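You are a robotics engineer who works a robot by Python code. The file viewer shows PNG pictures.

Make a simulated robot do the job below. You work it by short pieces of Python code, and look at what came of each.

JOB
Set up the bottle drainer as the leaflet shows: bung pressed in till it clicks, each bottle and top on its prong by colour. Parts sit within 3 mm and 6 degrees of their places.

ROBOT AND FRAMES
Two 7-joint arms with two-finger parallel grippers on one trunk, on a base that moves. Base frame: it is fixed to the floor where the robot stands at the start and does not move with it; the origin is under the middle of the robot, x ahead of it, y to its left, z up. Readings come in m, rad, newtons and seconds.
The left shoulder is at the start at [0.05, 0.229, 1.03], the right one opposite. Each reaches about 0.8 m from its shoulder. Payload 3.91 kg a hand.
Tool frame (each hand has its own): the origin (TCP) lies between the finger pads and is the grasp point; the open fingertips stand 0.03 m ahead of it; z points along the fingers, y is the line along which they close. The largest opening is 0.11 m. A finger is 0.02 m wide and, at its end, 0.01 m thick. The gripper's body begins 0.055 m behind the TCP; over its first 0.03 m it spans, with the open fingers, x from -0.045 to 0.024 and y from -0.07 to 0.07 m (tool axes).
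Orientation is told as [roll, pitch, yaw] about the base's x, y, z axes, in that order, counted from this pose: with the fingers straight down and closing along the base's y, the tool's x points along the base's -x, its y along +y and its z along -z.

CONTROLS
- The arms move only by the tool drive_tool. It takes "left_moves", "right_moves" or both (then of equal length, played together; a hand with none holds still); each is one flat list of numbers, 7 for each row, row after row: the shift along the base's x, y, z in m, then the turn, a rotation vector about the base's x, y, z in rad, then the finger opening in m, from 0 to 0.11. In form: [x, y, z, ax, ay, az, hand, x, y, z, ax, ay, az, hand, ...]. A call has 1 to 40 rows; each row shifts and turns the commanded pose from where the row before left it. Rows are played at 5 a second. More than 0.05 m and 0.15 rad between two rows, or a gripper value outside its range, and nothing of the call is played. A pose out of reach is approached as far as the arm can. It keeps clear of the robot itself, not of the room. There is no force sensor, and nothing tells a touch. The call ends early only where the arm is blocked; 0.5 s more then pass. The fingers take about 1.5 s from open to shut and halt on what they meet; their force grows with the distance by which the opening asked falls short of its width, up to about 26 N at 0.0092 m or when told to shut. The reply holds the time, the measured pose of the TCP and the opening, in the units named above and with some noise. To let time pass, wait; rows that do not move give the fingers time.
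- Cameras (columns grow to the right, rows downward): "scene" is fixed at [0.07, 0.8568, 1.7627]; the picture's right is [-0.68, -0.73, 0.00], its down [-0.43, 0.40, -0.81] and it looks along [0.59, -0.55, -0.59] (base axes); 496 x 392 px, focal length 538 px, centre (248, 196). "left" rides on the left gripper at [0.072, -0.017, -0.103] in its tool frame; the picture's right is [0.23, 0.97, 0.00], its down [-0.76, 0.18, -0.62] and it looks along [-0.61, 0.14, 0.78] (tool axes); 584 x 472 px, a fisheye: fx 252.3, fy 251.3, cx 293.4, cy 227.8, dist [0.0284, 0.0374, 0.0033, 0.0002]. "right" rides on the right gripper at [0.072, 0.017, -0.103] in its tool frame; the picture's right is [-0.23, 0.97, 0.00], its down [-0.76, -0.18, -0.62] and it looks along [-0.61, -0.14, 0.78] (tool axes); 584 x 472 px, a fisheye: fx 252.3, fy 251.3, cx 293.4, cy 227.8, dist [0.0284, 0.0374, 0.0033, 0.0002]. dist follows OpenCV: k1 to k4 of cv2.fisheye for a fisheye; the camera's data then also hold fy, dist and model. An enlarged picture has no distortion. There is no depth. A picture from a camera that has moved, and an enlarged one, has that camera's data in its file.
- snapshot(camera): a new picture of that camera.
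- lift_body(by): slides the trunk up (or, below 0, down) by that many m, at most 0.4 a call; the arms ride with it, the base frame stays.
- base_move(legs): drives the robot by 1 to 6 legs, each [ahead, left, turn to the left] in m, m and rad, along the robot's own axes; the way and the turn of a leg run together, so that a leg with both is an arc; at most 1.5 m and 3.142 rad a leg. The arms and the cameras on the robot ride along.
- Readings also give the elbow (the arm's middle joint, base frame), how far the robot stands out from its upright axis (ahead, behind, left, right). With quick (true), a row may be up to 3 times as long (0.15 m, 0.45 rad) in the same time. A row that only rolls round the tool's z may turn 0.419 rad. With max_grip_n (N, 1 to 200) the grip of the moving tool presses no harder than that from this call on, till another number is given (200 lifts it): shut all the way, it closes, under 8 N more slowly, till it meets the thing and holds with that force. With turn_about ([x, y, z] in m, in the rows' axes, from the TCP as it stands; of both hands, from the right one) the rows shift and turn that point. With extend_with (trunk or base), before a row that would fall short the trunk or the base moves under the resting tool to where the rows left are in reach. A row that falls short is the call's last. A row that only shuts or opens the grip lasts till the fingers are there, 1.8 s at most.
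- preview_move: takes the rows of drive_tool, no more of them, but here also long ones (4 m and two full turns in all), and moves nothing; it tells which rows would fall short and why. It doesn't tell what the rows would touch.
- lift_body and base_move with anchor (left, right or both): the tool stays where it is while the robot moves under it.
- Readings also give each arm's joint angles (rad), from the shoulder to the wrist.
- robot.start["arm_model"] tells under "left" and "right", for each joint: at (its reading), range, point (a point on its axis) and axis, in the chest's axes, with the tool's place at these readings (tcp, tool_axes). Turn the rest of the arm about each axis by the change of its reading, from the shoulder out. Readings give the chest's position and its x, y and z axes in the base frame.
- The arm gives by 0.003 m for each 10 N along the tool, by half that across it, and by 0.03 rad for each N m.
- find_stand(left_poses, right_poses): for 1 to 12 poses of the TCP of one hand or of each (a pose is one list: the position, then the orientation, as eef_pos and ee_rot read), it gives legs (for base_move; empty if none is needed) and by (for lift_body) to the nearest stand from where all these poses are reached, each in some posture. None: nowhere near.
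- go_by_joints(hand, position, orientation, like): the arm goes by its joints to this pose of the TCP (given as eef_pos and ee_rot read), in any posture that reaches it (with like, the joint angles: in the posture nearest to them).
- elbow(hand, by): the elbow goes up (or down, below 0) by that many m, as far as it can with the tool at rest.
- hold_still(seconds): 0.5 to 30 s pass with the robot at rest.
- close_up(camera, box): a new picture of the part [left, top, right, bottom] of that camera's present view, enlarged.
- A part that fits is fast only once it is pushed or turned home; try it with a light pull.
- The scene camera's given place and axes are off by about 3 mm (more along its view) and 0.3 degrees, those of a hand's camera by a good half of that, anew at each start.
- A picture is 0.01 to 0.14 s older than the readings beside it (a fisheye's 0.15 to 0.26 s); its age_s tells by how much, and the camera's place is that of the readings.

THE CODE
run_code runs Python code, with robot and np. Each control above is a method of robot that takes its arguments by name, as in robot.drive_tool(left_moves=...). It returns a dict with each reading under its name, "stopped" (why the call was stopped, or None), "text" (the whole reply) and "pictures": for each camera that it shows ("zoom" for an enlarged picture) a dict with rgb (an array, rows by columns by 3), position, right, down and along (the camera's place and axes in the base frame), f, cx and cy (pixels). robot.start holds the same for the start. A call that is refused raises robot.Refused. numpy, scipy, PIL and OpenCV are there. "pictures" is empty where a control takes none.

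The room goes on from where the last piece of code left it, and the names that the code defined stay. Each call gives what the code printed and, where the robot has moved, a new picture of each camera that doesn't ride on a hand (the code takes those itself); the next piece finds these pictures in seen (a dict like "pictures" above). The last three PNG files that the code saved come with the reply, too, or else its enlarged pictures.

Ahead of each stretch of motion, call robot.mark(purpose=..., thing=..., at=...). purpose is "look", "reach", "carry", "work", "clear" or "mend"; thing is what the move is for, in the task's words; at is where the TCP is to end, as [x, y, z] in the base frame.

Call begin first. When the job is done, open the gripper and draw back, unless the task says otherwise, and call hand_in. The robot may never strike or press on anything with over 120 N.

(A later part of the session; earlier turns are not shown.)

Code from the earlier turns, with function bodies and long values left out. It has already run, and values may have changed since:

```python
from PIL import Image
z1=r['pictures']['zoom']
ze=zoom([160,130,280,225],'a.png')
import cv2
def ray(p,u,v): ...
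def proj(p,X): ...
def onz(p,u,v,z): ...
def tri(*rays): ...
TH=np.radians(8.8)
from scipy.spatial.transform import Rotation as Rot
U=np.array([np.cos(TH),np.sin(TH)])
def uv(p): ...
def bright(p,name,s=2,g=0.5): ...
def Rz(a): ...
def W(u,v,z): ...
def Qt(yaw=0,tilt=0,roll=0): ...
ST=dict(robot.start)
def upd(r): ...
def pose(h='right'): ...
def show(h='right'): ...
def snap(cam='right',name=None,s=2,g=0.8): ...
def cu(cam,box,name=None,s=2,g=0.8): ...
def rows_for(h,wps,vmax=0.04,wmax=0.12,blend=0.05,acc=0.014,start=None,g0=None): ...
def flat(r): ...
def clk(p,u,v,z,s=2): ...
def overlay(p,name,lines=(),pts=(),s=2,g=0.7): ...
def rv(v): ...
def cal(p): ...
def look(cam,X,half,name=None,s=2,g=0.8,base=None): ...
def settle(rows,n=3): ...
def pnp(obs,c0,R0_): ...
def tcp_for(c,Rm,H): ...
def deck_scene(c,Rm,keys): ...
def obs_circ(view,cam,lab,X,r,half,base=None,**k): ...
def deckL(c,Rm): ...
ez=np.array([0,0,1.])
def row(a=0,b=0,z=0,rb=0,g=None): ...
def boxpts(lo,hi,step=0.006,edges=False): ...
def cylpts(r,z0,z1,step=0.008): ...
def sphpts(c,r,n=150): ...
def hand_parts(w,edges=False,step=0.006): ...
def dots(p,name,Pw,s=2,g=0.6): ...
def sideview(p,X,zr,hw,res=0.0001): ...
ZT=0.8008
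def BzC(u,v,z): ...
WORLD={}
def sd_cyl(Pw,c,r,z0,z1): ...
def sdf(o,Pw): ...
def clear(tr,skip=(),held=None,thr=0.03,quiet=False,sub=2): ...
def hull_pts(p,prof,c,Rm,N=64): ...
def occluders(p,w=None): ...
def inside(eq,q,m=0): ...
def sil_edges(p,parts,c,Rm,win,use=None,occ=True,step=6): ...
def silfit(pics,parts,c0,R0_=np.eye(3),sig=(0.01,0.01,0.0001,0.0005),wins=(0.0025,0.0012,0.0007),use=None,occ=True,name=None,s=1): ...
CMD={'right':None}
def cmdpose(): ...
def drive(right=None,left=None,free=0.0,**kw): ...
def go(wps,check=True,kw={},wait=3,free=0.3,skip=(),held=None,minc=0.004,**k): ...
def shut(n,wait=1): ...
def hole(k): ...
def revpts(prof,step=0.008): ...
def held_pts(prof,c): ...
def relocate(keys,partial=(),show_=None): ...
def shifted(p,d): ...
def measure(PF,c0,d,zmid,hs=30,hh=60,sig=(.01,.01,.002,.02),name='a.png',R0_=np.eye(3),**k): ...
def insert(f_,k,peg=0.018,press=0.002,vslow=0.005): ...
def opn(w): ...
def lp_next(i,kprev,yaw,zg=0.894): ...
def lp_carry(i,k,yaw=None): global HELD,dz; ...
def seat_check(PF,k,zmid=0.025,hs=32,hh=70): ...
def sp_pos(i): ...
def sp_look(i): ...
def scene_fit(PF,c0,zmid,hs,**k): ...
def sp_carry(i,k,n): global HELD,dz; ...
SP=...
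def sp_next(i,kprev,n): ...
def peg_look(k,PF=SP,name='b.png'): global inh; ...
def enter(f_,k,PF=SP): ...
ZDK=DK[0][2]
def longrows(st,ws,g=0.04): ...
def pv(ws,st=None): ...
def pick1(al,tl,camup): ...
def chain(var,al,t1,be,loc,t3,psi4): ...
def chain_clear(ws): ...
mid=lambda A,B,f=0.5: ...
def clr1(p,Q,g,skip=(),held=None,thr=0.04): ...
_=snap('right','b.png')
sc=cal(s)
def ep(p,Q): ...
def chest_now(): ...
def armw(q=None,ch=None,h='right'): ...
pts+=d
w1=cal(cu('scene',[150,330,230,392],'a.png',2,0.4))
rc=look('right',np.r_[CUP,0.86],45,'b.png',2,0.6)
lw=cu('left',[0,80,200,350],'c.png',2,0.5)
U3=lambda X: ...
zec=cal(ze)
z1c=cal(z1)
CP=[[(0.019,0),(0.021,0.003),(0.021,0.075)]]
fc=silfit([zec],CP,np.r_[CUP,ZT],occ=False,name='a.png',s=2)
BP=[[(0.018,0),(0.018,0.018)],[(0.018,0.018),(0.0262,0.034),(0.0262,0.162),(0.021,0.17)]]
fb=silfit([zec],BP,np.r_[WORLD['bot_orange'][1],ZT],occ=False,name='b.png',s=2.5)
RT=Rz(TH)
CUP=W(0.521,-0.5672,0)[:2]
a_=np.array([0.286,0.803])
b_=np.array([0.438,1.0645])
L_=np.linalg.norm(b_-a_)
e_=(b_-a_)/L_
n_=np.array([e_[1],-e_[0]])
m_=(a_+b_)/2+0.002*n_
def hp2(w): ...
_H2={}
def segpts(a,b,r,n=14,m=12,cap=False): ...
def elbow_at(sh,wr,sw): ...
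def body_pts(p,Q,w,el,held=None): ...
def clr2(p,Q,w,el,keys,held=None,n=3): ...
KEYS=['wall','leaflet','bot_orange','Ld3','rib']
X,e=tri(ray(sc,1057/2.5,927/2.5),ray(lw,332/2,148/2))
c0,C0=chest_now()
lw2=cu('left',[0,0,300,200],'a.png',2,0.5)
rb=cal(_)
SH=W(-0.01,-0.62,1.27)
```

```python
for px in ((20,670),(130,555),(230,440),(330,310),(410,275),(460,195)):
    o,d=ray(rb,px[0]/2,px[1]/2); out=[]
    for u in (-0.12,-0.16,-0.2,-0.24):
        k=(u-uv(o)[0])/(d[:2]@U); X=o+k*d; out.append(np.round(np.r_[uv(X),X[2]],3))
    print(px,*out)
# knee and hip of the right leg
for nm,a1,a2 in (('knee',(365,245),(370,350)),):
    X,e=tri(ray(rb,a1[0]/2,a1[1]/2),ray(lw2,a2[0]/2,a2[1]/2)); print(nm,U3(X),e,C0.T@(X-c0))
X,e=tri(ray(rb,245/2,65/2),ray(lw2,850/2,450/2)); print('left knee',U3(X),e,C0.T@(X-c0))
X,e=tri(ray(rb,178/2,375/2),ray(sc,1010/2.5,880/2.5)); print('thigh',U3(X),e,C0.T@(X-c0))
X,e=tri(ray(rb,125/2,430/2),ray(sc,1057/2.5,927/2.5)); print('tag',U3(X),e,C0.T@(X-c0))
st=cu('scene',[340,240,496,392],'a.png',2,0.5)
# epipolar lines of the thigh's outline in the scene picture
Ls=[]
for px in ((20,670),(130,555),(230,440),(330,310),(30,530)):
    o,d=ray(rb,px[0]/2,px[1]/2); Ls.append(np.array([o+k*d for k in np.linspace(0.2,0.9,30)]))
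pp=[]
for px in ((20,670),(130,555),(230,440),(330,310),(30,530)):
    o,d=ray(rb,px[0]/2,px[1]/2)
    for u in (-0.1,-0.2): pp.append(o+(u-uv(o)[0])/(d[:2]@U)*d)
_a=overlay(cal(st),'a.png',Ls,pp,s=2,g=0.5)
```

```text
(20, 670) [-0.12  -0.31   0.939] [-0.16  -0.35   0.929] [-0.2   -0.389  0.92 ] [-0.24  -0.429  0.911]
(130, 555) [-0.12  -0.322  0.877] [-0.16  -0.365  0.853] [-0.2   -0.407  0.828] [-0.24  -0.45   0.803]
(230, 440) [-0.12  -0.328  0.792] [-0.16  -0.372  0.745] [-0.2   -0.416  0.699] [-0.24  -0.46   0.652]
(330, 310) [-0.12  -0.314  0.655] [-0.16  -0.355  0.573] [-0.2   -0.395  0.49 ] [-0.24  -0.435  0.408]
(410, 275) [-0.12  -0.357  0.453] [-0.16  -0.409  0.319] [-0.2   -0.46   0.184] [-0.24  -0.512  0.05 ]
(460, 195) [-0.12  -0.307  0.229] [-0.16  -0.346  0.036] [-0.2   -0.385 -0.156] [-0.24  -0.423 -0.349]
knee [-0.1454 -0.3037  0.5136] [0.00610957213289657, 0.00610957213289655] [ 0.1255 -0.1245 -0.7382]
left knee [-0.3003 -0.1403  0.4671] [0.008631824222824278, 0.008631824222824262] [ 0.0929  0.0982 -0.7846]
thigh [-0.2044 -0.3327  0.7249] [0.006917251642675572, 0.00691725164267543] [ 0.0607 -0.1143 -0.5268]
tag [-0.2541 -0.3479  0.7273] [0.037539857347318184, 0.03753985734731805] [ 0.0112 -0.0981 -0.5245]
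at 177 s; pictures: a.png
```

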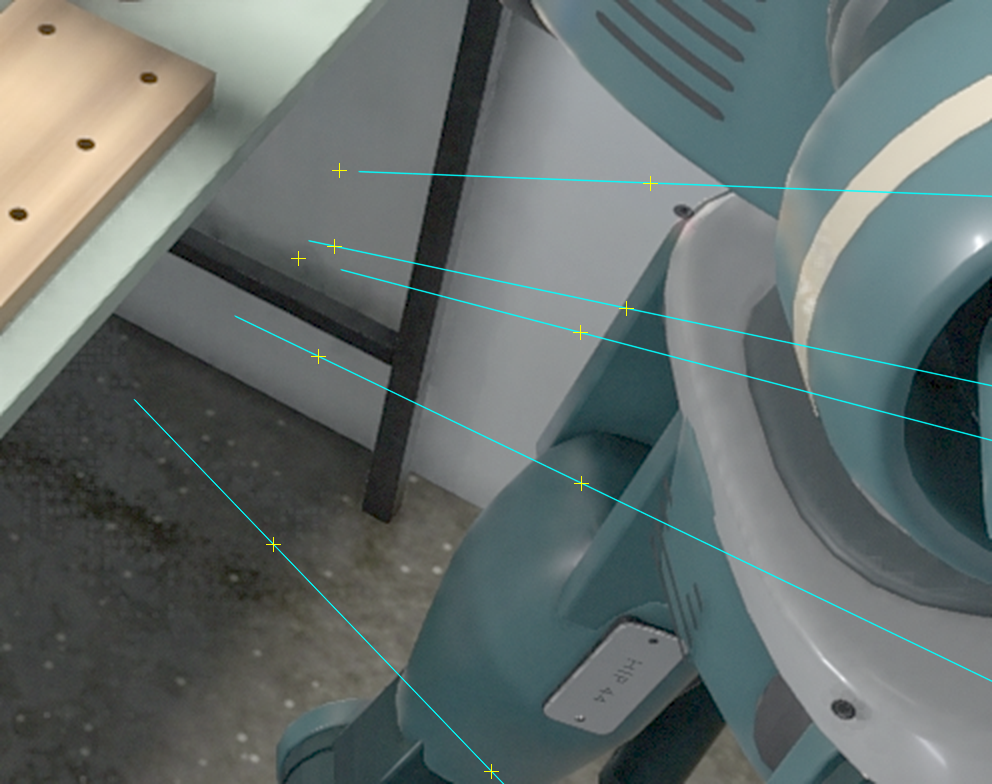

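```python
_sdf0=sdf if '_sdf0' not in globals() else _sdf0
def sdf(o,Pw):
    if o[0]=='tube':
        r=np.hypot(Pw[:,0]-o[1][0],Pw[:,1]-o[1][1]); dr=np.abs(r-(o[2]-0.001))-0.001; dz=np.maximum(Pw[:,2]-o[4],o[3]-Pw[:,2])
        return np.hypot(np.maximum(dr,0),np.maximum(dz,0))+np.minimum(np.maximum(dr,dz),0)
    return _sdf0(o,Pw)
WORLD['cup']=('tube',CUP,0.021,ZT,0.8758)
from scipy.optimize import minimize
SH=W(-0.008,-0.62,1.27)
def pathclr(P,w,sw,keys,held=None,sub=4,SH_=None):
    out={}
    for a,b in zip(P[:-1],P[1:]):
        for f_ in np.linspace(0,1,sub+1):
            x=np.array(a)*(1-f_)+np.array(b)*f_; Q_=Qt(*x[3:6]); p_=W(*x[:3]); ww=x[6] if len(x)>6 else w
            for c,k,nm in clr2(p_,Q_,ww,elbow_at(SH if SH_ is None else SH_,p_-0.19*Q_[:,2],sw),keys,held,n=9):
                if c<out.get(k,(9,))[0]: out[k]=(c,nm,np.round(x[:3],3).tolist())
    return dict(sorted(out.items(),key=lambda kv:kv[1][0]))
Qf=Qt(-90,0,2); pf=np.r_[CUP,0.866]-0.020*np.r_[U,0]-0.021*Qf[:,2]; print(U3(pf))
PP=[(0.49,-0.47,1.04,-90,15,0),(0.498,-0.485,0.99,-90,0,0),(0.498,-0.486,0.95,-90,0,1),(0.5003,-0.567,0.915,-90,0,2),(0.5003,-0.567,0.887,-90,0,2)]
HC_=(np.r_[CUP,ZT]+revpts([(0.021,0),(0.021,0.075)])-pf)@Qf
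for sw in (20,70): print(sw,pathclr(PP,0.016,sw,KEYS+['cup']))
print('out',pathclr(PP,0.005,40,KEYS,HC_))
# outside grip
def OP(x): return [(x[0],x[1],1.02,x[2],x[3],0,0.08),(x[0],x[1],x[4],x[2],x[3],0,0.08),(x[5],x[6],x[7],x[8],x[9],0,0.08),(0.521-0.018*np.sin(np.radians(8))+0.0,-0.567,0.881,-5,8,0,0.056)]
def cost(x): return -min(v[0] for v in pathclr(OP(x),0,20,['wall','leaflet','bot_orange','cup'],sub=3).values())
best=None
import time; t0_=time.time()
r_=minimize(lambda y:cost(y*sc_),np.array([0.513,-0.52,-25,6,0.93,0.517,-0.552,0.905,-15,7])/(sc_:=np.array([.005,.01,8,3,.01,.004,.008,.008,8,3])),method='Powell',options=dict(maxfev=250,xtol=0.2))
print(r_.x*sc_,pathclr(OP(r_.x*sc_),0,20,KEYS+['cup']),time.time()-t0_)
```

```text
[ 0.5003 -0.5672  0.887 ]
20 {'cup': (0.0031, 'fing', [0.5, -0.567, 0.887]), 'leaflet': (0.0045, 'palm', [0.498, -0.486, 0.96]), 'wall': (0.0087, 'palm', [0.5, -0.567, 0.915]), 'bot_orange': (0.012, 'fing', [0.496, -0.481, 1.002]), 'rib': (0.0202, 'fing', [0.5, -0.567, 0.887]), 'Ld3': (0.0927, 'palm', [0.498, -0.486, 0.95])}
70 {'cup': (0.0031, 'fing', [0.5, -0.567, 0.887]), 'leaflet': (0.0045, 'palm', [0.498, -0.486, 0.96]), 'wall': (0.0087, 'palm', [0.5, -0.567, 0.915]), 'bot_orange': (0.012, 'fing', [0.496, -0.481, 1.002]), 'rib': (0.0202, 'fing', [0.5, -0.567, 0.887]), 'Ld3': (0.0927, 'palm', [0.498, -0.486, 0.95])}
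out {'leaflet': (0.0045, 'palm', [0.498, -0.486, 0.96]), 'bot_orange': (0.0061, 'held', [0.494, -0.478, 1.015]), 'wall': (0.0087, 'palm', [0.5, -0.567, 0.915]), 'rib': (0.0204, 'palm', [0.5, -0.567, 0.887]), 'Ld3': (0.0927, 'palm', [0.498, -0.486, 0.95])}
[  0.5157  -0.5079 -31.0398  15.       0.9303   0.5233  -0.5687   0.902  -11.3163  10.0244] {'leaflet': (0.0026, 'cam', [0.521, -0.554, 0.909]), 'bot_orange': (0.003, 'palm', [0.518, -0.523, 0.923]), 'wall': (0.0037, 'block', [0.523, -0.569, 0.902]), 'cup': (0.0065, 'fing', [0.521, -0.554, 0.909]), 'rib': (0.0196, 'palm', [0.518, -0.567, 0.881]), 'Ld3': (0.0714, 'cam', [0.518, -0.523, 0.923])} 9.337095022201538
at 177 s; pictures: none, as the robot has not moved
```

```python
def PPx(x): return [(x[0],x[1],1.06,-90,x[2],0),(x[0],x[1],x[3],-90,x[2],0),(x[4],x[5],x[6],-90,x[7],x[8]),(0.5003,x[9],x[10],-90,x[11],2),(0.5003,-0.567,0.912,-90,0,2)]
def cost(x):
    o=pathclr(PPx(x),0.010,50,['wall','leaflet','bot_orange'],HC_,sub=3); c=np.array([v[0]+(0.006 if k=='wall' else 0) for k,v in o.items()])
    return np.log(np.exp(-c/0.002).sum())*0.002
sc_=np.array([.004,.01,6,.01,.003,.01,.008,6,1,.01,.008,5])
r_=minimize(lambda y:cost(y*sc_),np.array([0.497,-0.50,22,0.98,0.499,-0.505,0.95,16,1,-0.535,0.925,5])/sc_,method='Powell',options=dict(maxfev=600,xtol=0.1))
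xx=r_.x*sc_; print(np.round(PPx(xx),4)); print(pathclr(PPx(xx),0.01,50,KEYS,HC_,sub=8))
xx2=np.array([0.497,-0.50,22,0.98,0.499,-0.505,0.95,16,1,-0.535,0.925,5]); print(pathclr(PPx(xx2),0.01,50,KEYS,HC_,sub=8))
```

```text
[[  0.4936  -0.5028   1.06   -90.      42.2918   0.    ]
 [  0.4936  -0.5028   0.98   -90.      42.2918   0.    ]
 [  0.5002  -0.4945   0.9443 -90.      14.7505   1.9788]
 [  0.5003  -0.5104   0.9243 -90.       4.8624   2.    ]
 [  0.5003  -0.567    0.912  -90.       0.       2.    ]]
{'wall': (0.0087, 'palm', [0.5, -0.497, 0.942]), 'leaflet': (0.0143, 'palm', [0.5, -0.502, 0.934]), 'bot_orange': (0.015, 'palm', [0.5, -0.502, 0.934]), 'rib': (0.0222, 'fing', [0.5, -0.567, 0.912]), 'Ld3': (0.0866, 'palm', [0.499, -0.496, 0.949])}
{'wall': (0.0087, 'palm', [0.5, -0.528, 0.931]), 'leaflet': (0.0087, 'palm', [0.499, -0.513, 0.944]), 'rib': (0.0222, 'fing', [0.5, -0.567, 0.912]), 'bot_orange': (0.0247, 'palm', [0.499, -0.509, 0.947]), 'Ld3': (0.091, 'palm', [0.499, -0.505, 0.95])}
at 177 s; pictures: none, as the robot has not moved
```

```python
p,Q=cmdpose()
up=W(0.26,-0.25,1.05)
robot.mark(purpose='clear',thing='last short prong',at=list(map(float,up)))
opn(0.047)
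go([dict(p=p+[0,0,0.06],v=0.025),dict(p=up,Q=Qt(-90,10),g=0.03)],wait=1)
b=ST['robot x, y, heading']; cur=np.array(b[:2]); tgt=W(-0.18,-0.46,0)[:2]
d=Rz(b[2])[:2,:2].T@(tgt-cur); print(uv(np.r_[cur,0]),d)
robot.mark(purpose='reach',thing='cup',at=list(map(float,W(0.5,-0.567,0.887))))
r=robot.base_move(legs=[[float(d[0]),float(d[1]),0.0]]); upd(r); CMD['right']=None
print(r['stopped'],ST['robot x, y, heading'],uv(np.r_[ST['robot x, y, heading'][:2],0])); show()
R_=snap('right','a.png')
```

```text
clearance {'Ld4': (0.0063, 'fing', 0)} rows 7
[-0.3188 -0.2737] [ 0.0068 -0.2322]
STOPPED: stopped in leg 1: the robot was blocked (the scanner: something stands in the base's way); the commanded pose is now the measured one
stopped in leg 1: the robot was blocked (the scanner: something stands in the base's way); the commanded pose is now the measured one [0.424, -0.0652, 0.766] [-0.2041 -0.4337]
right t 185.7 p [0.9949 0.0451 1.0494] uv [ 0.3769 -0.412 ] rpy [-0.004 -0.172 -1.424] w 0.0298 q [ 1.83  0.86 -1.99  1.56 -1.44  1.52 -0.29] elb [ 0.269 -0.655  1.301] chest [0.4256, -0.0652, 1.2529]
at 186 s; pictures: scene, a.png
```

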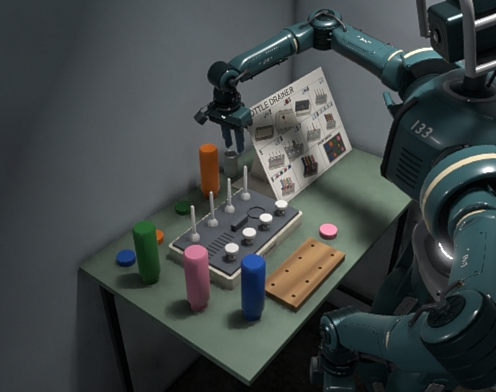

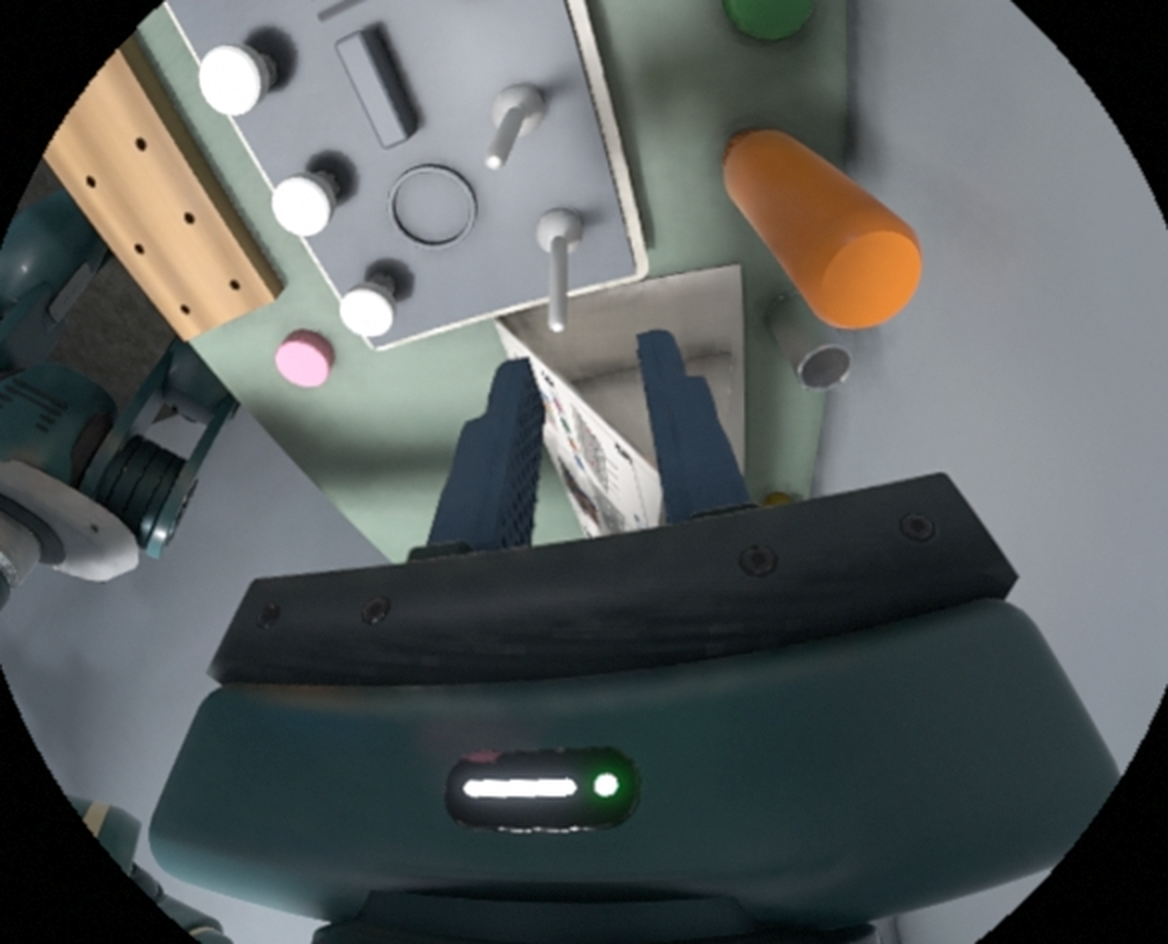

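```python
robot.hold_still(seconds=0.5) if False else None
Rc=cal(snap('right'))
print('brush',U3(clk(Rc,778,493,ZT)))
h1=look('right',W(0.51,-0.66,0.84),70,'a.png',2,0.6)
hc1=look('right',np.r_[CUP,0.85],32); sc1=look('scene',np.r_[CUP,0.845],24)
fc=silfit([hc1,sc1],CP,np.r_[CUP,ZT],name='b.png',s=1.3,sig=(.01,.01,.002,.0005)); print(U3(fc['c']),fc['n'],fc['res'],fc['grow'])
for px in ((849,60),(848,140),(826,400),(813,485)): print('table edge',U3(clk(Rc,*px,ZT)))
sp=look('scene',hole('d4')+[0,0,0.02],20); fs=silfit([sp],SP[:3],hole('d4'),s=1,sig=(0.0005,0.0005,0.003,0.05)); print('d4',(fs['c']-hole('d4'))*1e3,np.degrees(fs['R'][:2,2]),fs['n'],fs['res'])
```

```text
brush [ 0.5216 -0.8211  0.8008]
[ 0.5208 -0.5664  0.8005] [69, 53] 0.2 0.3
table edge [ 0.5614 -0.376   0.8008]
table edge [ 0.5617 -0.4295  0.8008]
table edge [ 0.5629 -0.6781  0.8008]
table edge [ 0.5653 -0.8184  0.8008]
d4 [-0.0987 -0.1349  0.3203] [ 2.731  -1.8481] [100] 0.104
at 186 s; pictures: a.png, b.png
```

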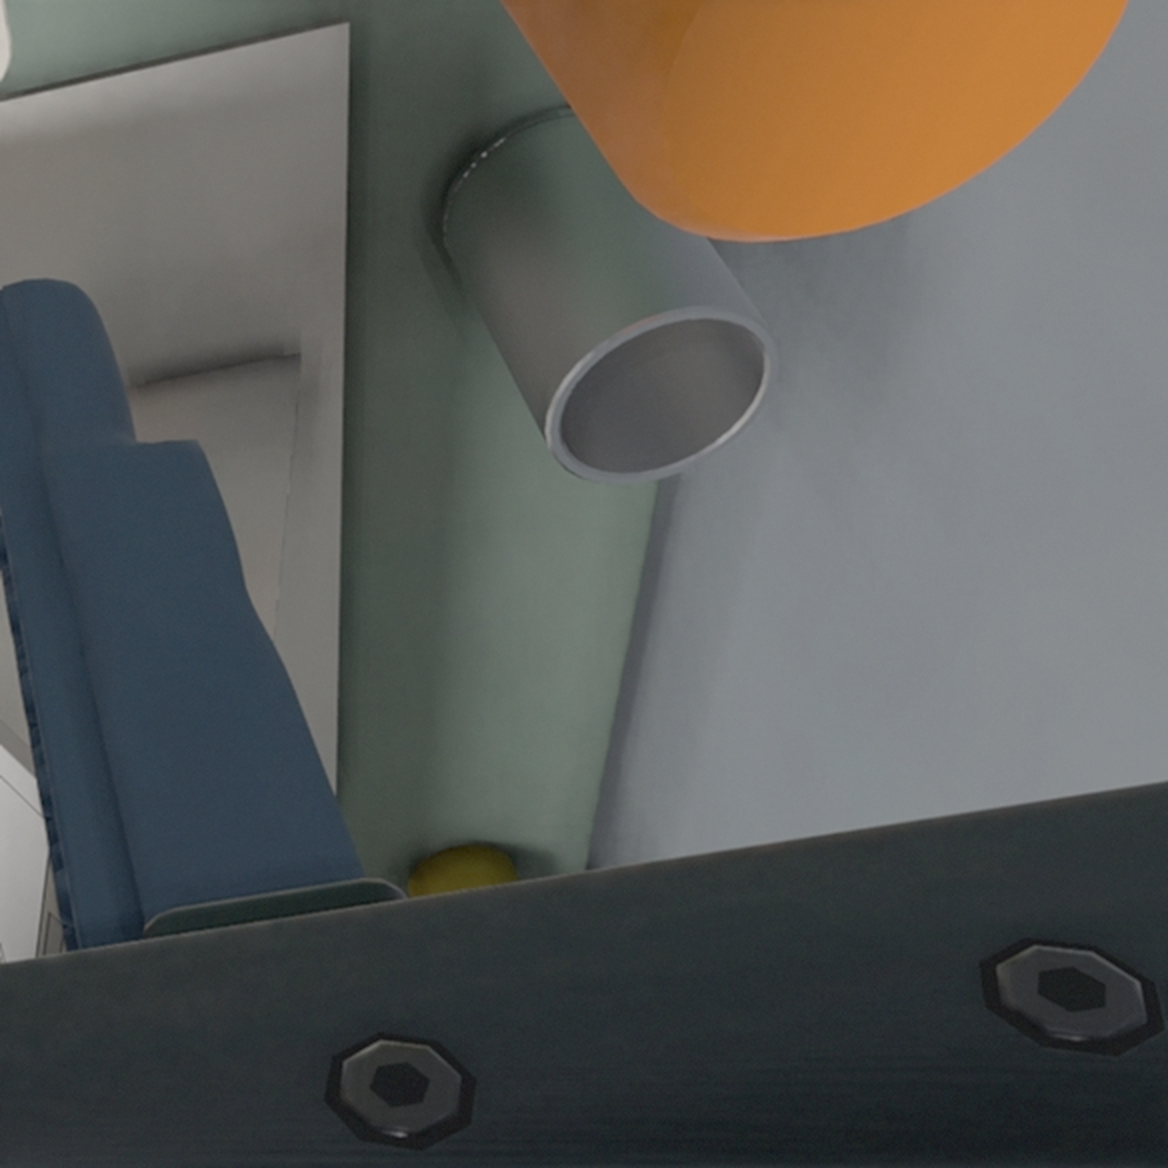

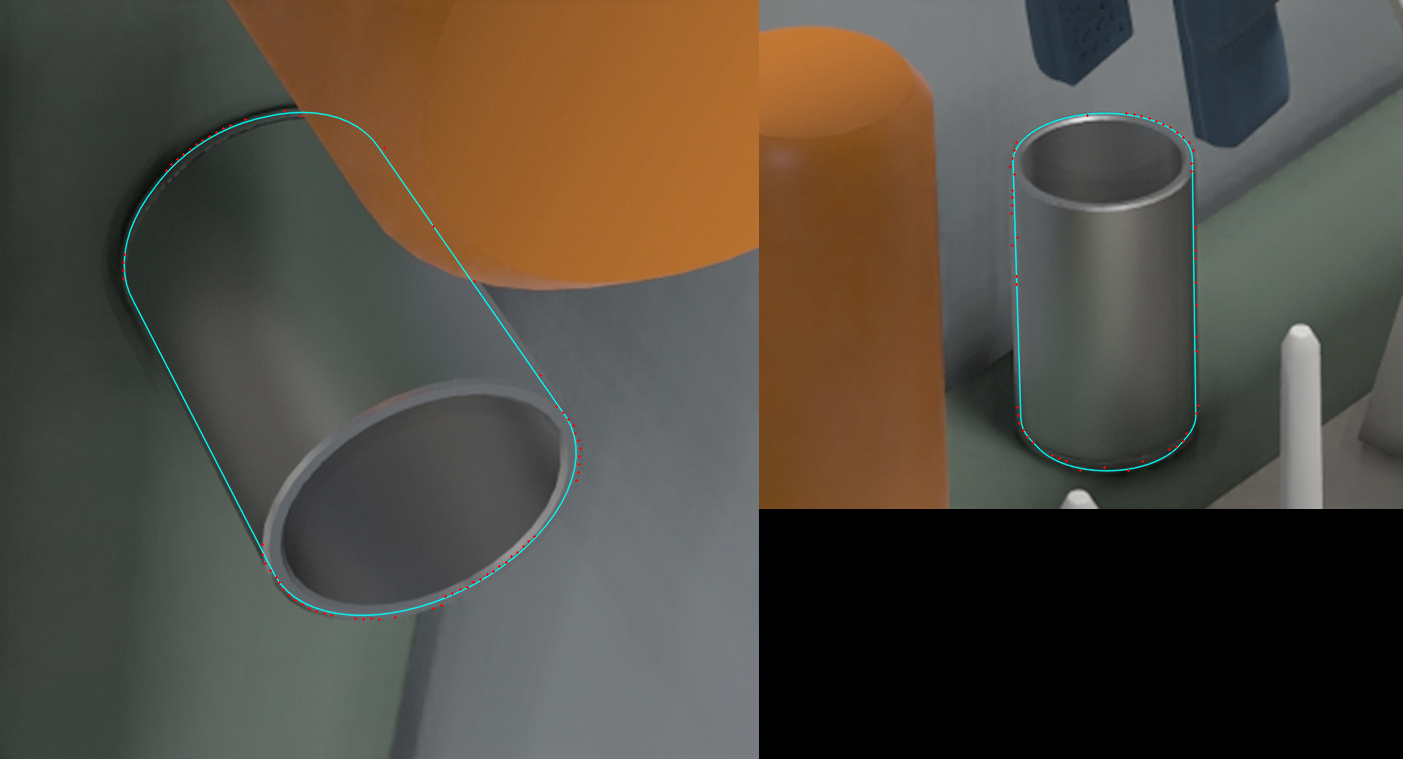

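```python
CUP=fc['c'][:2]; WORLD['cup']=('tube',CUP,0.0215,ZT,0.8758)
def swivel():
    p_,Q_,pts,axs=armw(); sh,el,wr=pts[1],pts[3],pts[5]
    ax=(wr-sh)/np.linalg.norm(wr-sh); up=ez-ax*(ez@ax); up/=np.linalg.norm(up); rt=np.cross(ax,up)
    return np.degrees(np.arctan2((el-sh)@rt,(el-sh)@up)),sh
def elbow_at(sh,wr,sw):
    d=np.linalg.norm(wr-sh); ax=(wr-sh)/d; L1=0.3106;L2=0.3006
    x=min((d*d+L1*L1-L2*L2)/(2*d),L1); h=np.sqrt(max(L1**2-x**2,0)); up=ez-ax*(ez@ax); up/=np.linalg.norm(up); rt=np.cross(ax,up)
    return sh+x*ax+h*(np.cos(np.radians(sw))*up+np.sin(np.radians(sw))*rt)
def armclear(tr,keys,held=None,dsw=(0,),sub=2,thr=0.02,quiet=False):
    sw,sh=swivel(); Xi,Ri,Gi=tr; out={}
    for i in range(len(Xi)):
      for f_ in ([0] if i==len(Xi)-1 else np.arange(sub)/sub):
        X_=Xi[i] if f_==0 else Xi[i]*(1-f_)+Xi[i+1]*f_
        R_=Ri[i] if f_==0 else Ri[i]@rv(f_*Rot.from_matrix(Ri[i].T@Ri[i+1]).as_rotvec())
        g=Gi[i] if Gi[i]>0 else ST['right_gripper_width']
        for d_ in dsw:
          for c,k,nm in clr2(X_,R_,g,elbow_at(sh,X_-0.19*R_[:,2],sw+d_),keys,held,n=99):
            if c<out.get(k,(thr,))[0]: out[k]=(c,nm,i)
    out=dict(sorted(out.items(),key=lambda kv:kv[1][0]))
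    if not quiet: print('arm clearance',out,'swivel',round(sw),'rows',len(Xi)-1)
    return out
def go2(wps,held=None,skip=(),minc=0.004,dsw=(0,),dry=False,wait=3,kw={},free=0.3,**k):
    rows,tr=rows_for('right',wps,start=cmdpose(),**k)
    cl=armclear(tr,[x for x in WORLD if x not in skip],held,dsw)
    t=robot.preview_move(right_moves=flat(rows))['text']
    if 'every row is in reach' not in t: print('PREVIEW:',t); raise RuntimeError('not in reach')
    if dry: return
    if cl and min(v[0] for v in cl.values())<minc: raise RuntimeError('too close')
    return drive(right=settle(rows,wait),free=free if wait>=2 else 0,**kw)
def wp(u,v,z,yaw,tl,rl=0,**k): return dict(p=W(u,v,z),Q=Qt(yaw,tl,rl),**k)
print(swivel())
wH=[wp(0.475,-0.44,1.05,-90,22,g=0.018),wp(0.495,-0.50,1.02,-90,28)]
go2(wH,dsw=(0,20),minc=0.008); show(); print(swivel())
Rc=cal(snap('right','a.png'))
hb=look('right',W(0.522,-0.835,0.88),45,'b.png',2,0.6)
```

```text
(np.float64(74.1214646045669), array([ 0.6201, -0.196 ,  1.2529]))
arm clearance {'wall': (0.012, 'palm', 7)} swivel 74 rows 7
right t 187.7 p [ 1.1248 -0.0224  1.0214] uv [ 0.4949 -0.4986] rpy [-0.001 -0.489 -1.416] w 0.0181 q [ 1.69  0.7  -2.09  0.96 -1.56  1.62 -0.74] elb [ 0.279 -0.599  1.276] chest [0.4256, -0.0652, 1.2529]
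(np.float64(64.77530279903105), array([ 0.6201, -0.196 ,  1.2529]))
at 188 s; pictures: scene, a.png, b.png
```

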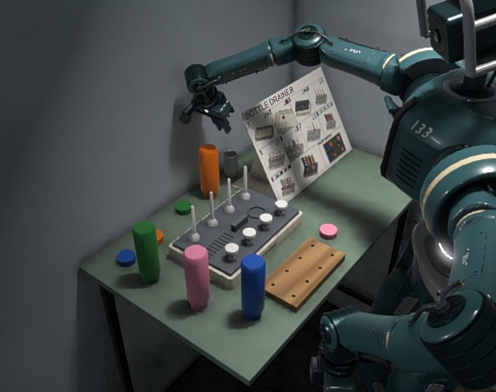

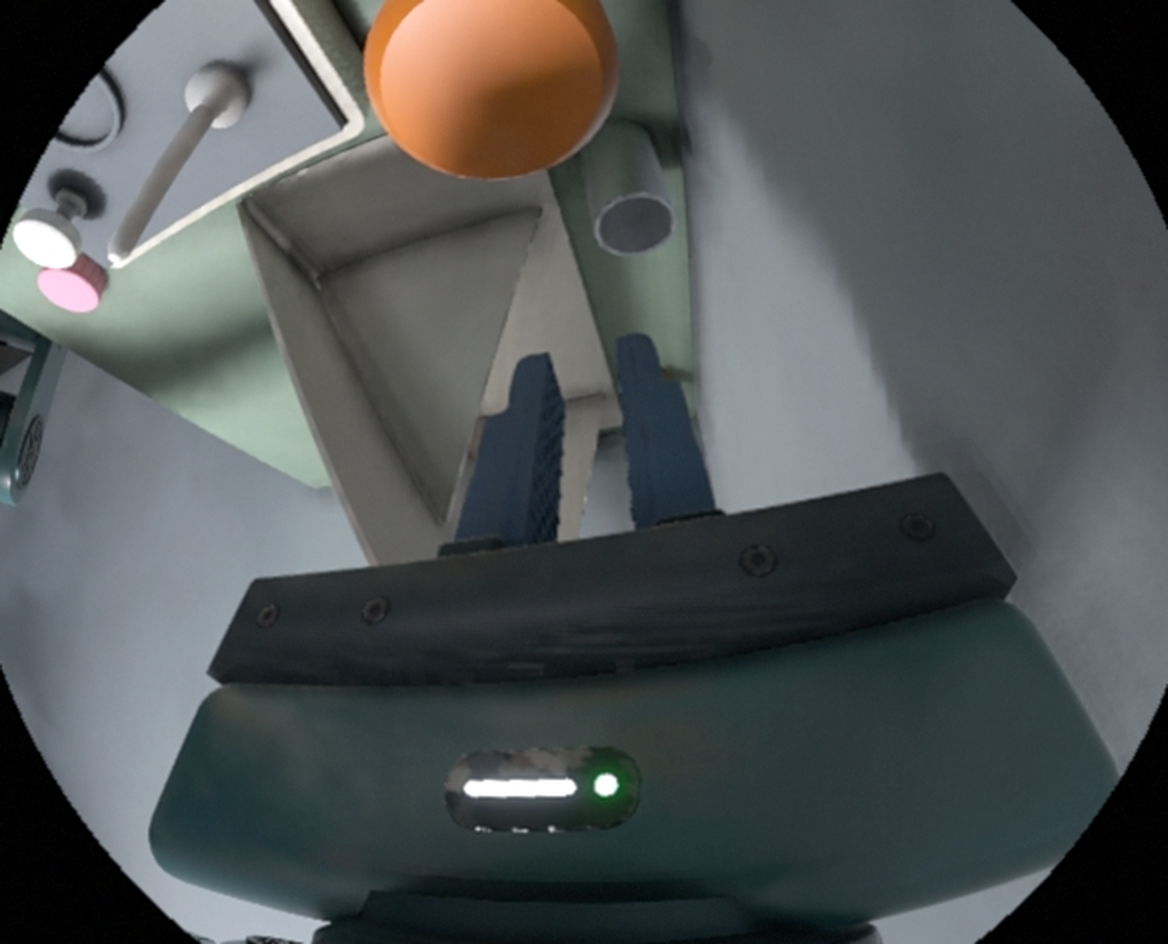

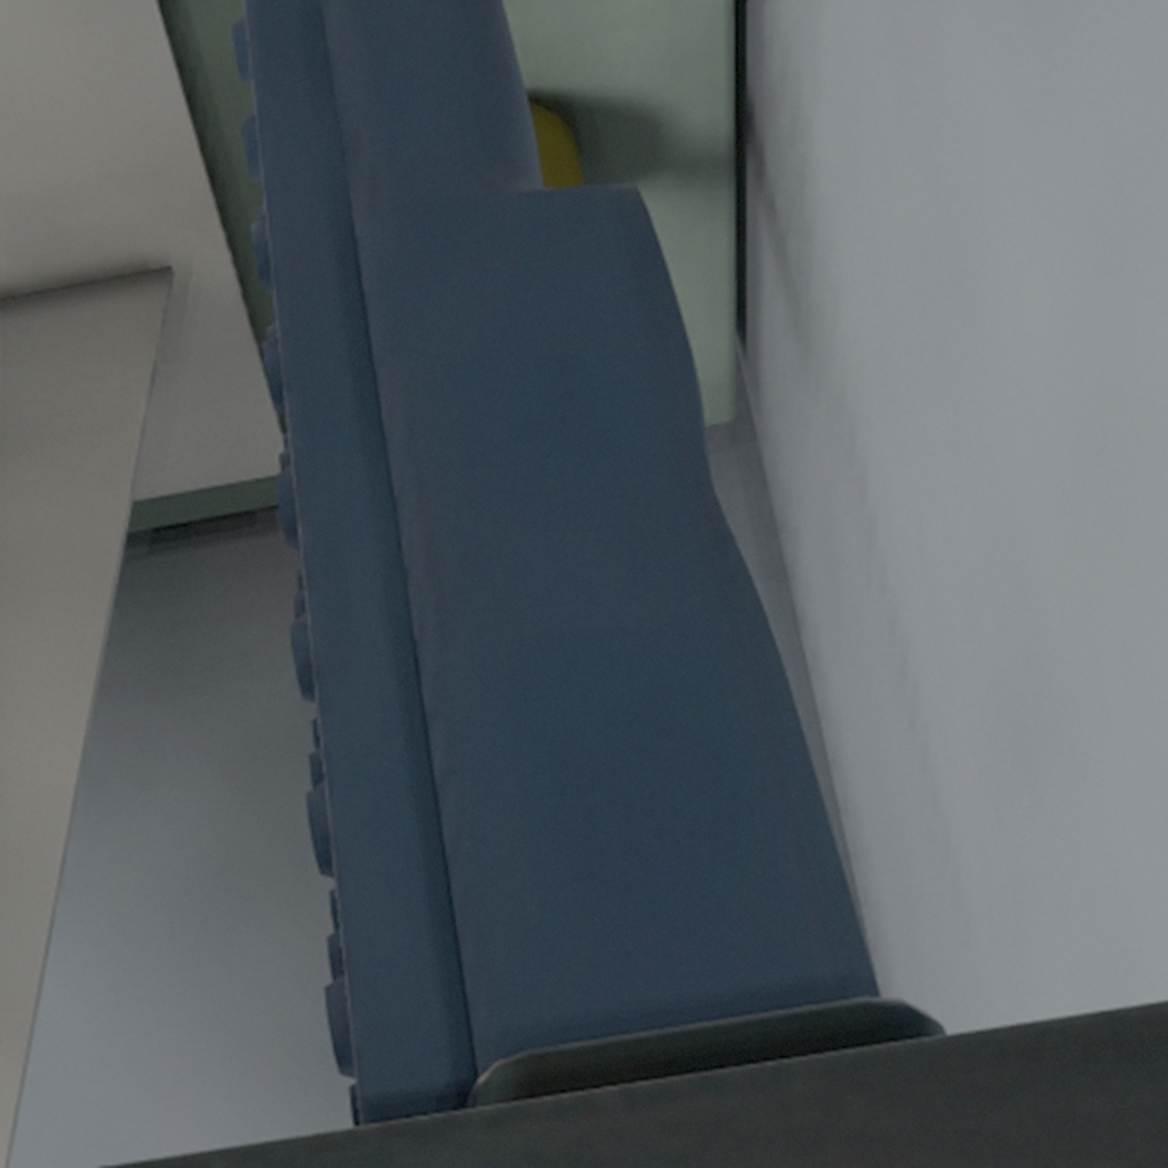

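```python
def vline(*obs):
    A=[];b=[]
    for p_,px in obs:
        o,d=ray(p_,*px); n=np.array([-d[1],d[0]]); n/=np.linalg.norm(n); A.append(n); b.append(n@o[:2])
    X=np.linalg.lstsq(np.array(A),np.array(b),rcond=None)[0]; return uv(np.r_[X,0]),(np.array(A)@X-b)*1e3
print(vline((hb,(752/2,400/2)),(hb,(815/2,690/2)),(hb,(862/2,920/2)),(z1c,(580/2.5,30/2.5)),(z1c,(578/2.5,130/2.5))))
print('table corner',U3(clk(hb,735,418,ZT)),U3(clk(hb,735,20,ZT)))
t,Q=pose()
ps=look('scene',W(0.47,-0.5,1.04),60)
hp=hand_parts(0.018,edges=True,step=0.002)
o=WORLD['leaflet']; Lp=o[1]+boxpts(-o[3],o[3],0.004,True)@o[2].T
a=overlay(ps,None,s=2.5,g=0.6)
for q_ in proj(ps,np.vstack([t+hp[k]@Q.T for k in ('fing','palm','block','cam')]+[Lp])): cv2.circle(a,(int(q_[0]*2.5),int(q_[1]*2.5)),1,(255,255,0),-1)
Image.fromarray(a).save('a.png')
hl=look('right',W(0.38,-0.515,0.96),110); a=overlay(hl,None,s=2,g=0.6)
for q_ in proj(hl,Lp[(Lp-hl['position'])@hl['along']>0.02]): cv2.circle(a,(int(q_[0]*2),int(q_[1]*2)),1,(255,255,0),-1)
Image.fromarray(a).save('b.png')
Qf=Qt(-90,0,2); pf=np.r_[CUP,0.866]-0.020*np.r_[U,0]-0.021*Qf[:,2]; uf,vf=uv(pf); print(U3(pf))
wI=[wp(0.496,-0.502,0.98,-90,26,b=0.01,v=0.02),wp(uf,-0.498,0.946,-90,15,2,b=0.006,v=0.015),wp(uf,-0.515,0.924,-90,5,2,b=0.006,v=0.015),wp(uf,vf,0.913,-90,0,2,v=0.015,g=0.016)]
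go2(wI+[dict(p=pf)],dsw=(-20,0,20),dry=True); go2(wI+[dict(p=pf)],dsw=(0,),dry=True,skip=('wall','cup'));go2(wI+[dict(p=pf)],dsw=(-30,),dry=True,skip=('wall','cup'))
```

```text
(array([ 0.5684, -0.9632]), array([-0.3462, -0.1603,  0.5037, -0.7965,  0.7993]))
table corner [ 0.5636 -0.9505  0.8008] [ 0.5635 -0.8117  0.8008]
[ 0.5001 -0.5664  0.887 ]
Traceback (most recent call last):
  File "code115", line 19, in <module>
    wI=[wp(0.496,-0.502,0.98,-90,26,b=0.01,v=0.02),wp(uf,-0.498,0.946,-90,15,2,b=0.006,v=0.015),wp(uf,-0.515,0.924,-90,5,2,b=0.006,v=0.015),wp(uf,vf,0.913,-90,0,2,v=0.015,g=0.016)]
        ~~^^^^^^^^^^^^^^^^^^^^^^^^^^^^^^^^^^^^^^^^
TypeError: wp() got multiple values for argument 'v'
at 188 s; pictures: a.png, b.png
```

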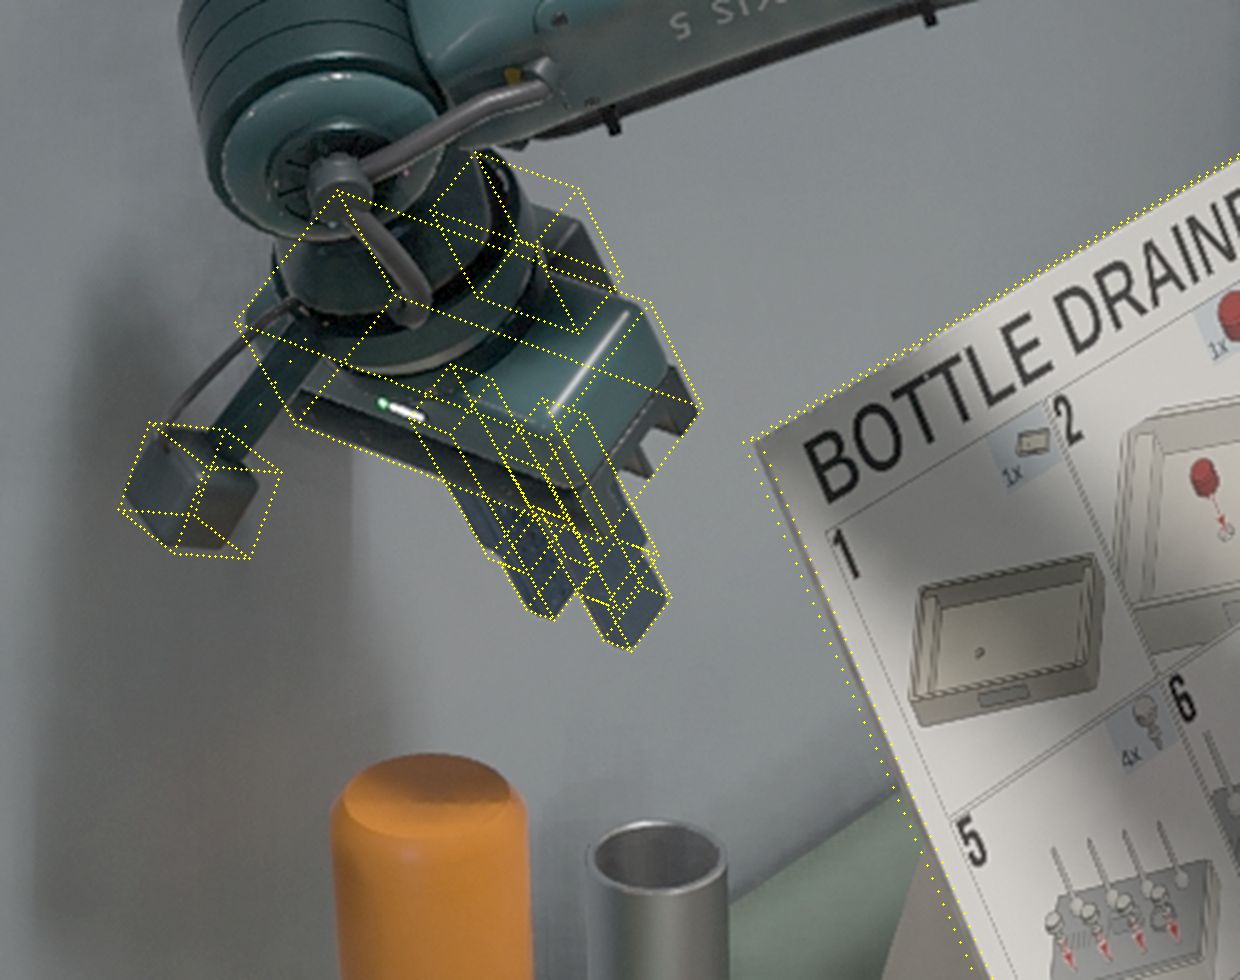

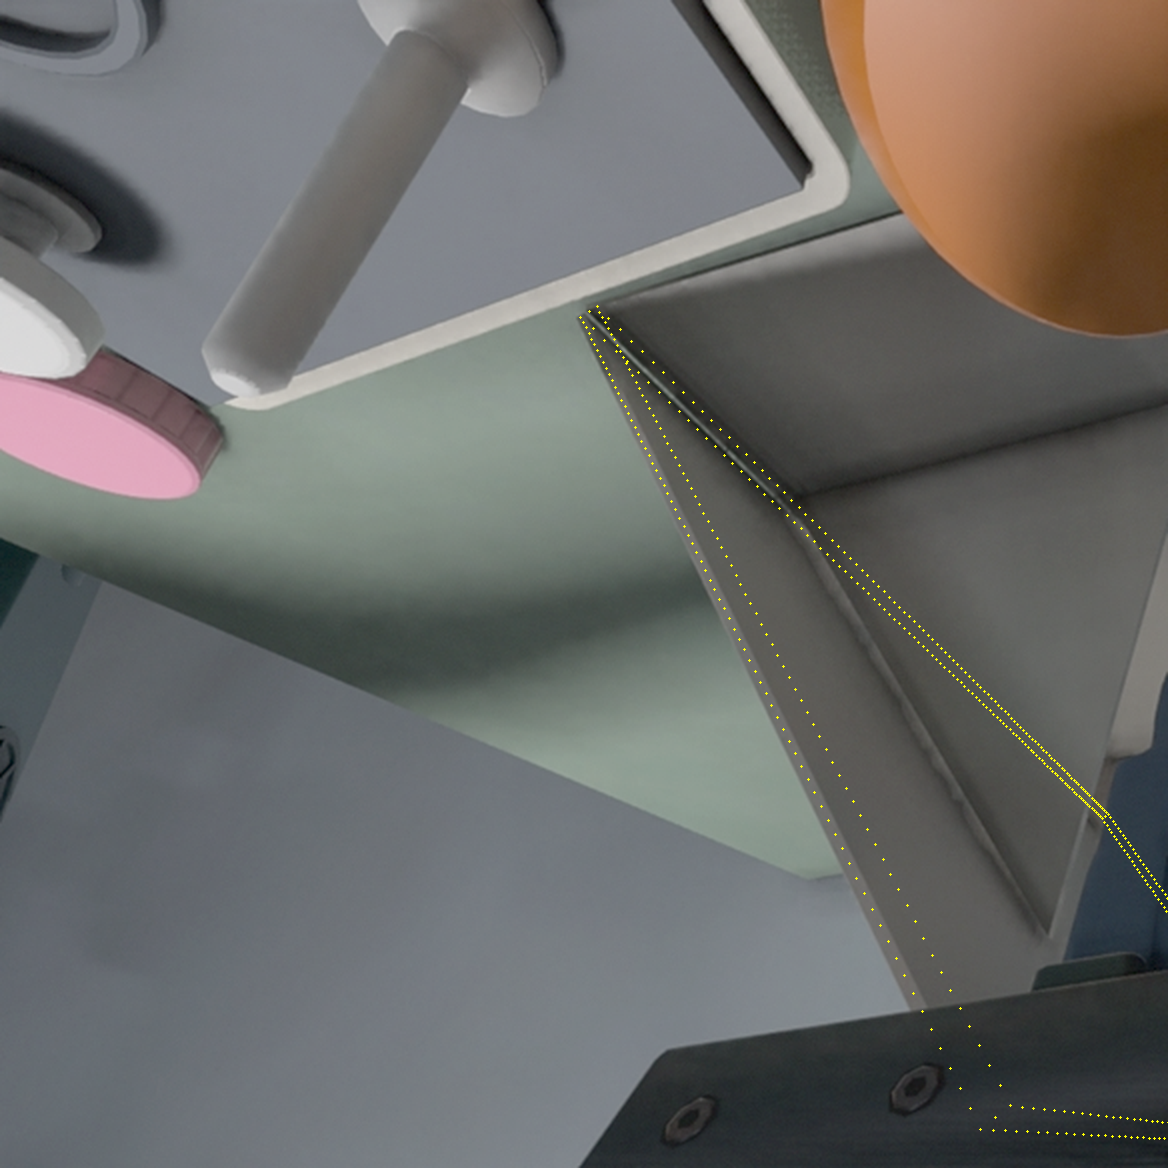

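```python
def wp(u_,v_,z,yaw,tl,rl=0,**k): return dict(p=W(u_,v_,z),Q=Qt(yaw,tl,rl),**k)
WORLD['wall']=('box',W(0.665,-0.4,1.0),RT,np.array([0.1,1.2,1.2]))
o=WORLD['leaflet']; WORLD['leaflet']=('box',o[1]-0.0025*np.r_[U,0],o[2],np.array([0.002,o[3][1],o[3][2]]))
Qf=Qt(-90,0,0); pf=np.r_[CUP,0.866]-0.0195*np.r_[U,0]-0.021*Qf[:,2]; uf,vf=uv(pf); print(U3(pf))
wI=[wp(0.497,-0.502,0.98,-90,26,b=0.01,v=0.02),wp(uf-0.001,-0.499,0.946,-90,15,0,b=0.006,v=0.015),wp(uf,-0.515,0.925,-90,5,0,b=0.006,v=0.015),wp(uf,vf,0.914,-90,0,0,v=0.015,g=0.016)]
go2(wI+[dict(p=pf)],dsw=(-20,0,20),dry=True); go2(wI+[dict(p=pf)],dsw=(0,),dry=True,skip=('wall','cup'));go2(wI+[dict(p=pf)],dsw=(-30,),dry=True,skip=('wall','cup'))
```

```text
[ 0.5013 -0.5664  0.887 ]
arm clearance {'cup': (0.0023, 'fing', 14), 'leaflet': (0.0025, 'fore', 16), 'wall': (0.0087, 'palm', 11), 'bot_orange': (0.0185, 'palm', 8)} swivel 65 rows 16
arm clearance {'leaflet': (0.0104, 'fore', 16), 'bot_orange': (0.0185, 'palm', 8)} swivel 65 rows 16
arm clearance {'leaflet': (0.0171, 'palm', 1), 'bot_orange': (0.0185, 'palm', 8)} swivel 65 rows 16
at 188 s; pictures: scene
```

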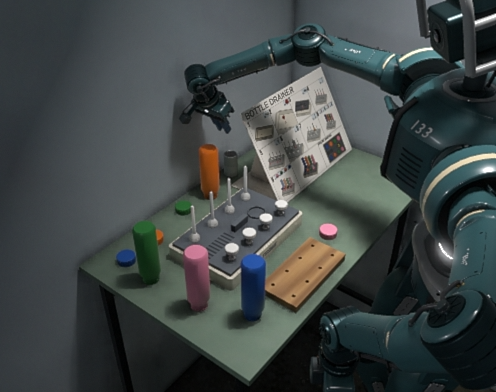

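```python
go2(wI,dsw=(0,20),minc=0.005); show(); print(swivel())
t,Q=pose()
hc1=look('right',np.r_[CUP,0.86],60); sc1=look('scene',np.r_[CUP,0.86],26)
fc=silfit([hc1,sc1],CP,np.r_[CUP,ZT],name='b.png',s=1.3,sig=(.01,.01,.002,.0005)); print(U3(fc['c']),fc['n'],fc['res'],fc['grow'])
Rc=cal(snap('right','a.png'))
go2([dict(p=pf)],dry=True)
```

```text
arm clearance {'wall': (0.0087, 'palm', 11), 'cup': (0.0092, 'fing', 14), 'leaflet': (0.0171, 'palm', 1), 'bot_orange': (0.0185, 'palm', 8)} swivel 65 rows 15
right t 191.7 p [ 1.1418 -0.0881  0.9132] uv [ 0.5017 -0.5661] rpy [-0.001  0.001 -1.417] w 0.018 q [ 1.46  1.02 -1.94  1.01 -1.36  1.14 -1.  ] elb [ 0.26  -0.701  1.223] chest [0.4247, -0.0634, 1.2521]
(np.float64(67.54115480821906), array([ 0.6192, -0.1942,  1.2521]))
[ 0.5224 -0.5657  0.8003] [116, 75] 0.192 -0.07
arm clearance {'cup': (0.0042, 'fing', 2), 'wall': (0.0085, 'palm', 0), 'leaflet': (0.0093, 'fore', 3)} swivel 68 rows 3
at 192 s; pictures: scene, b.png, a.png
```

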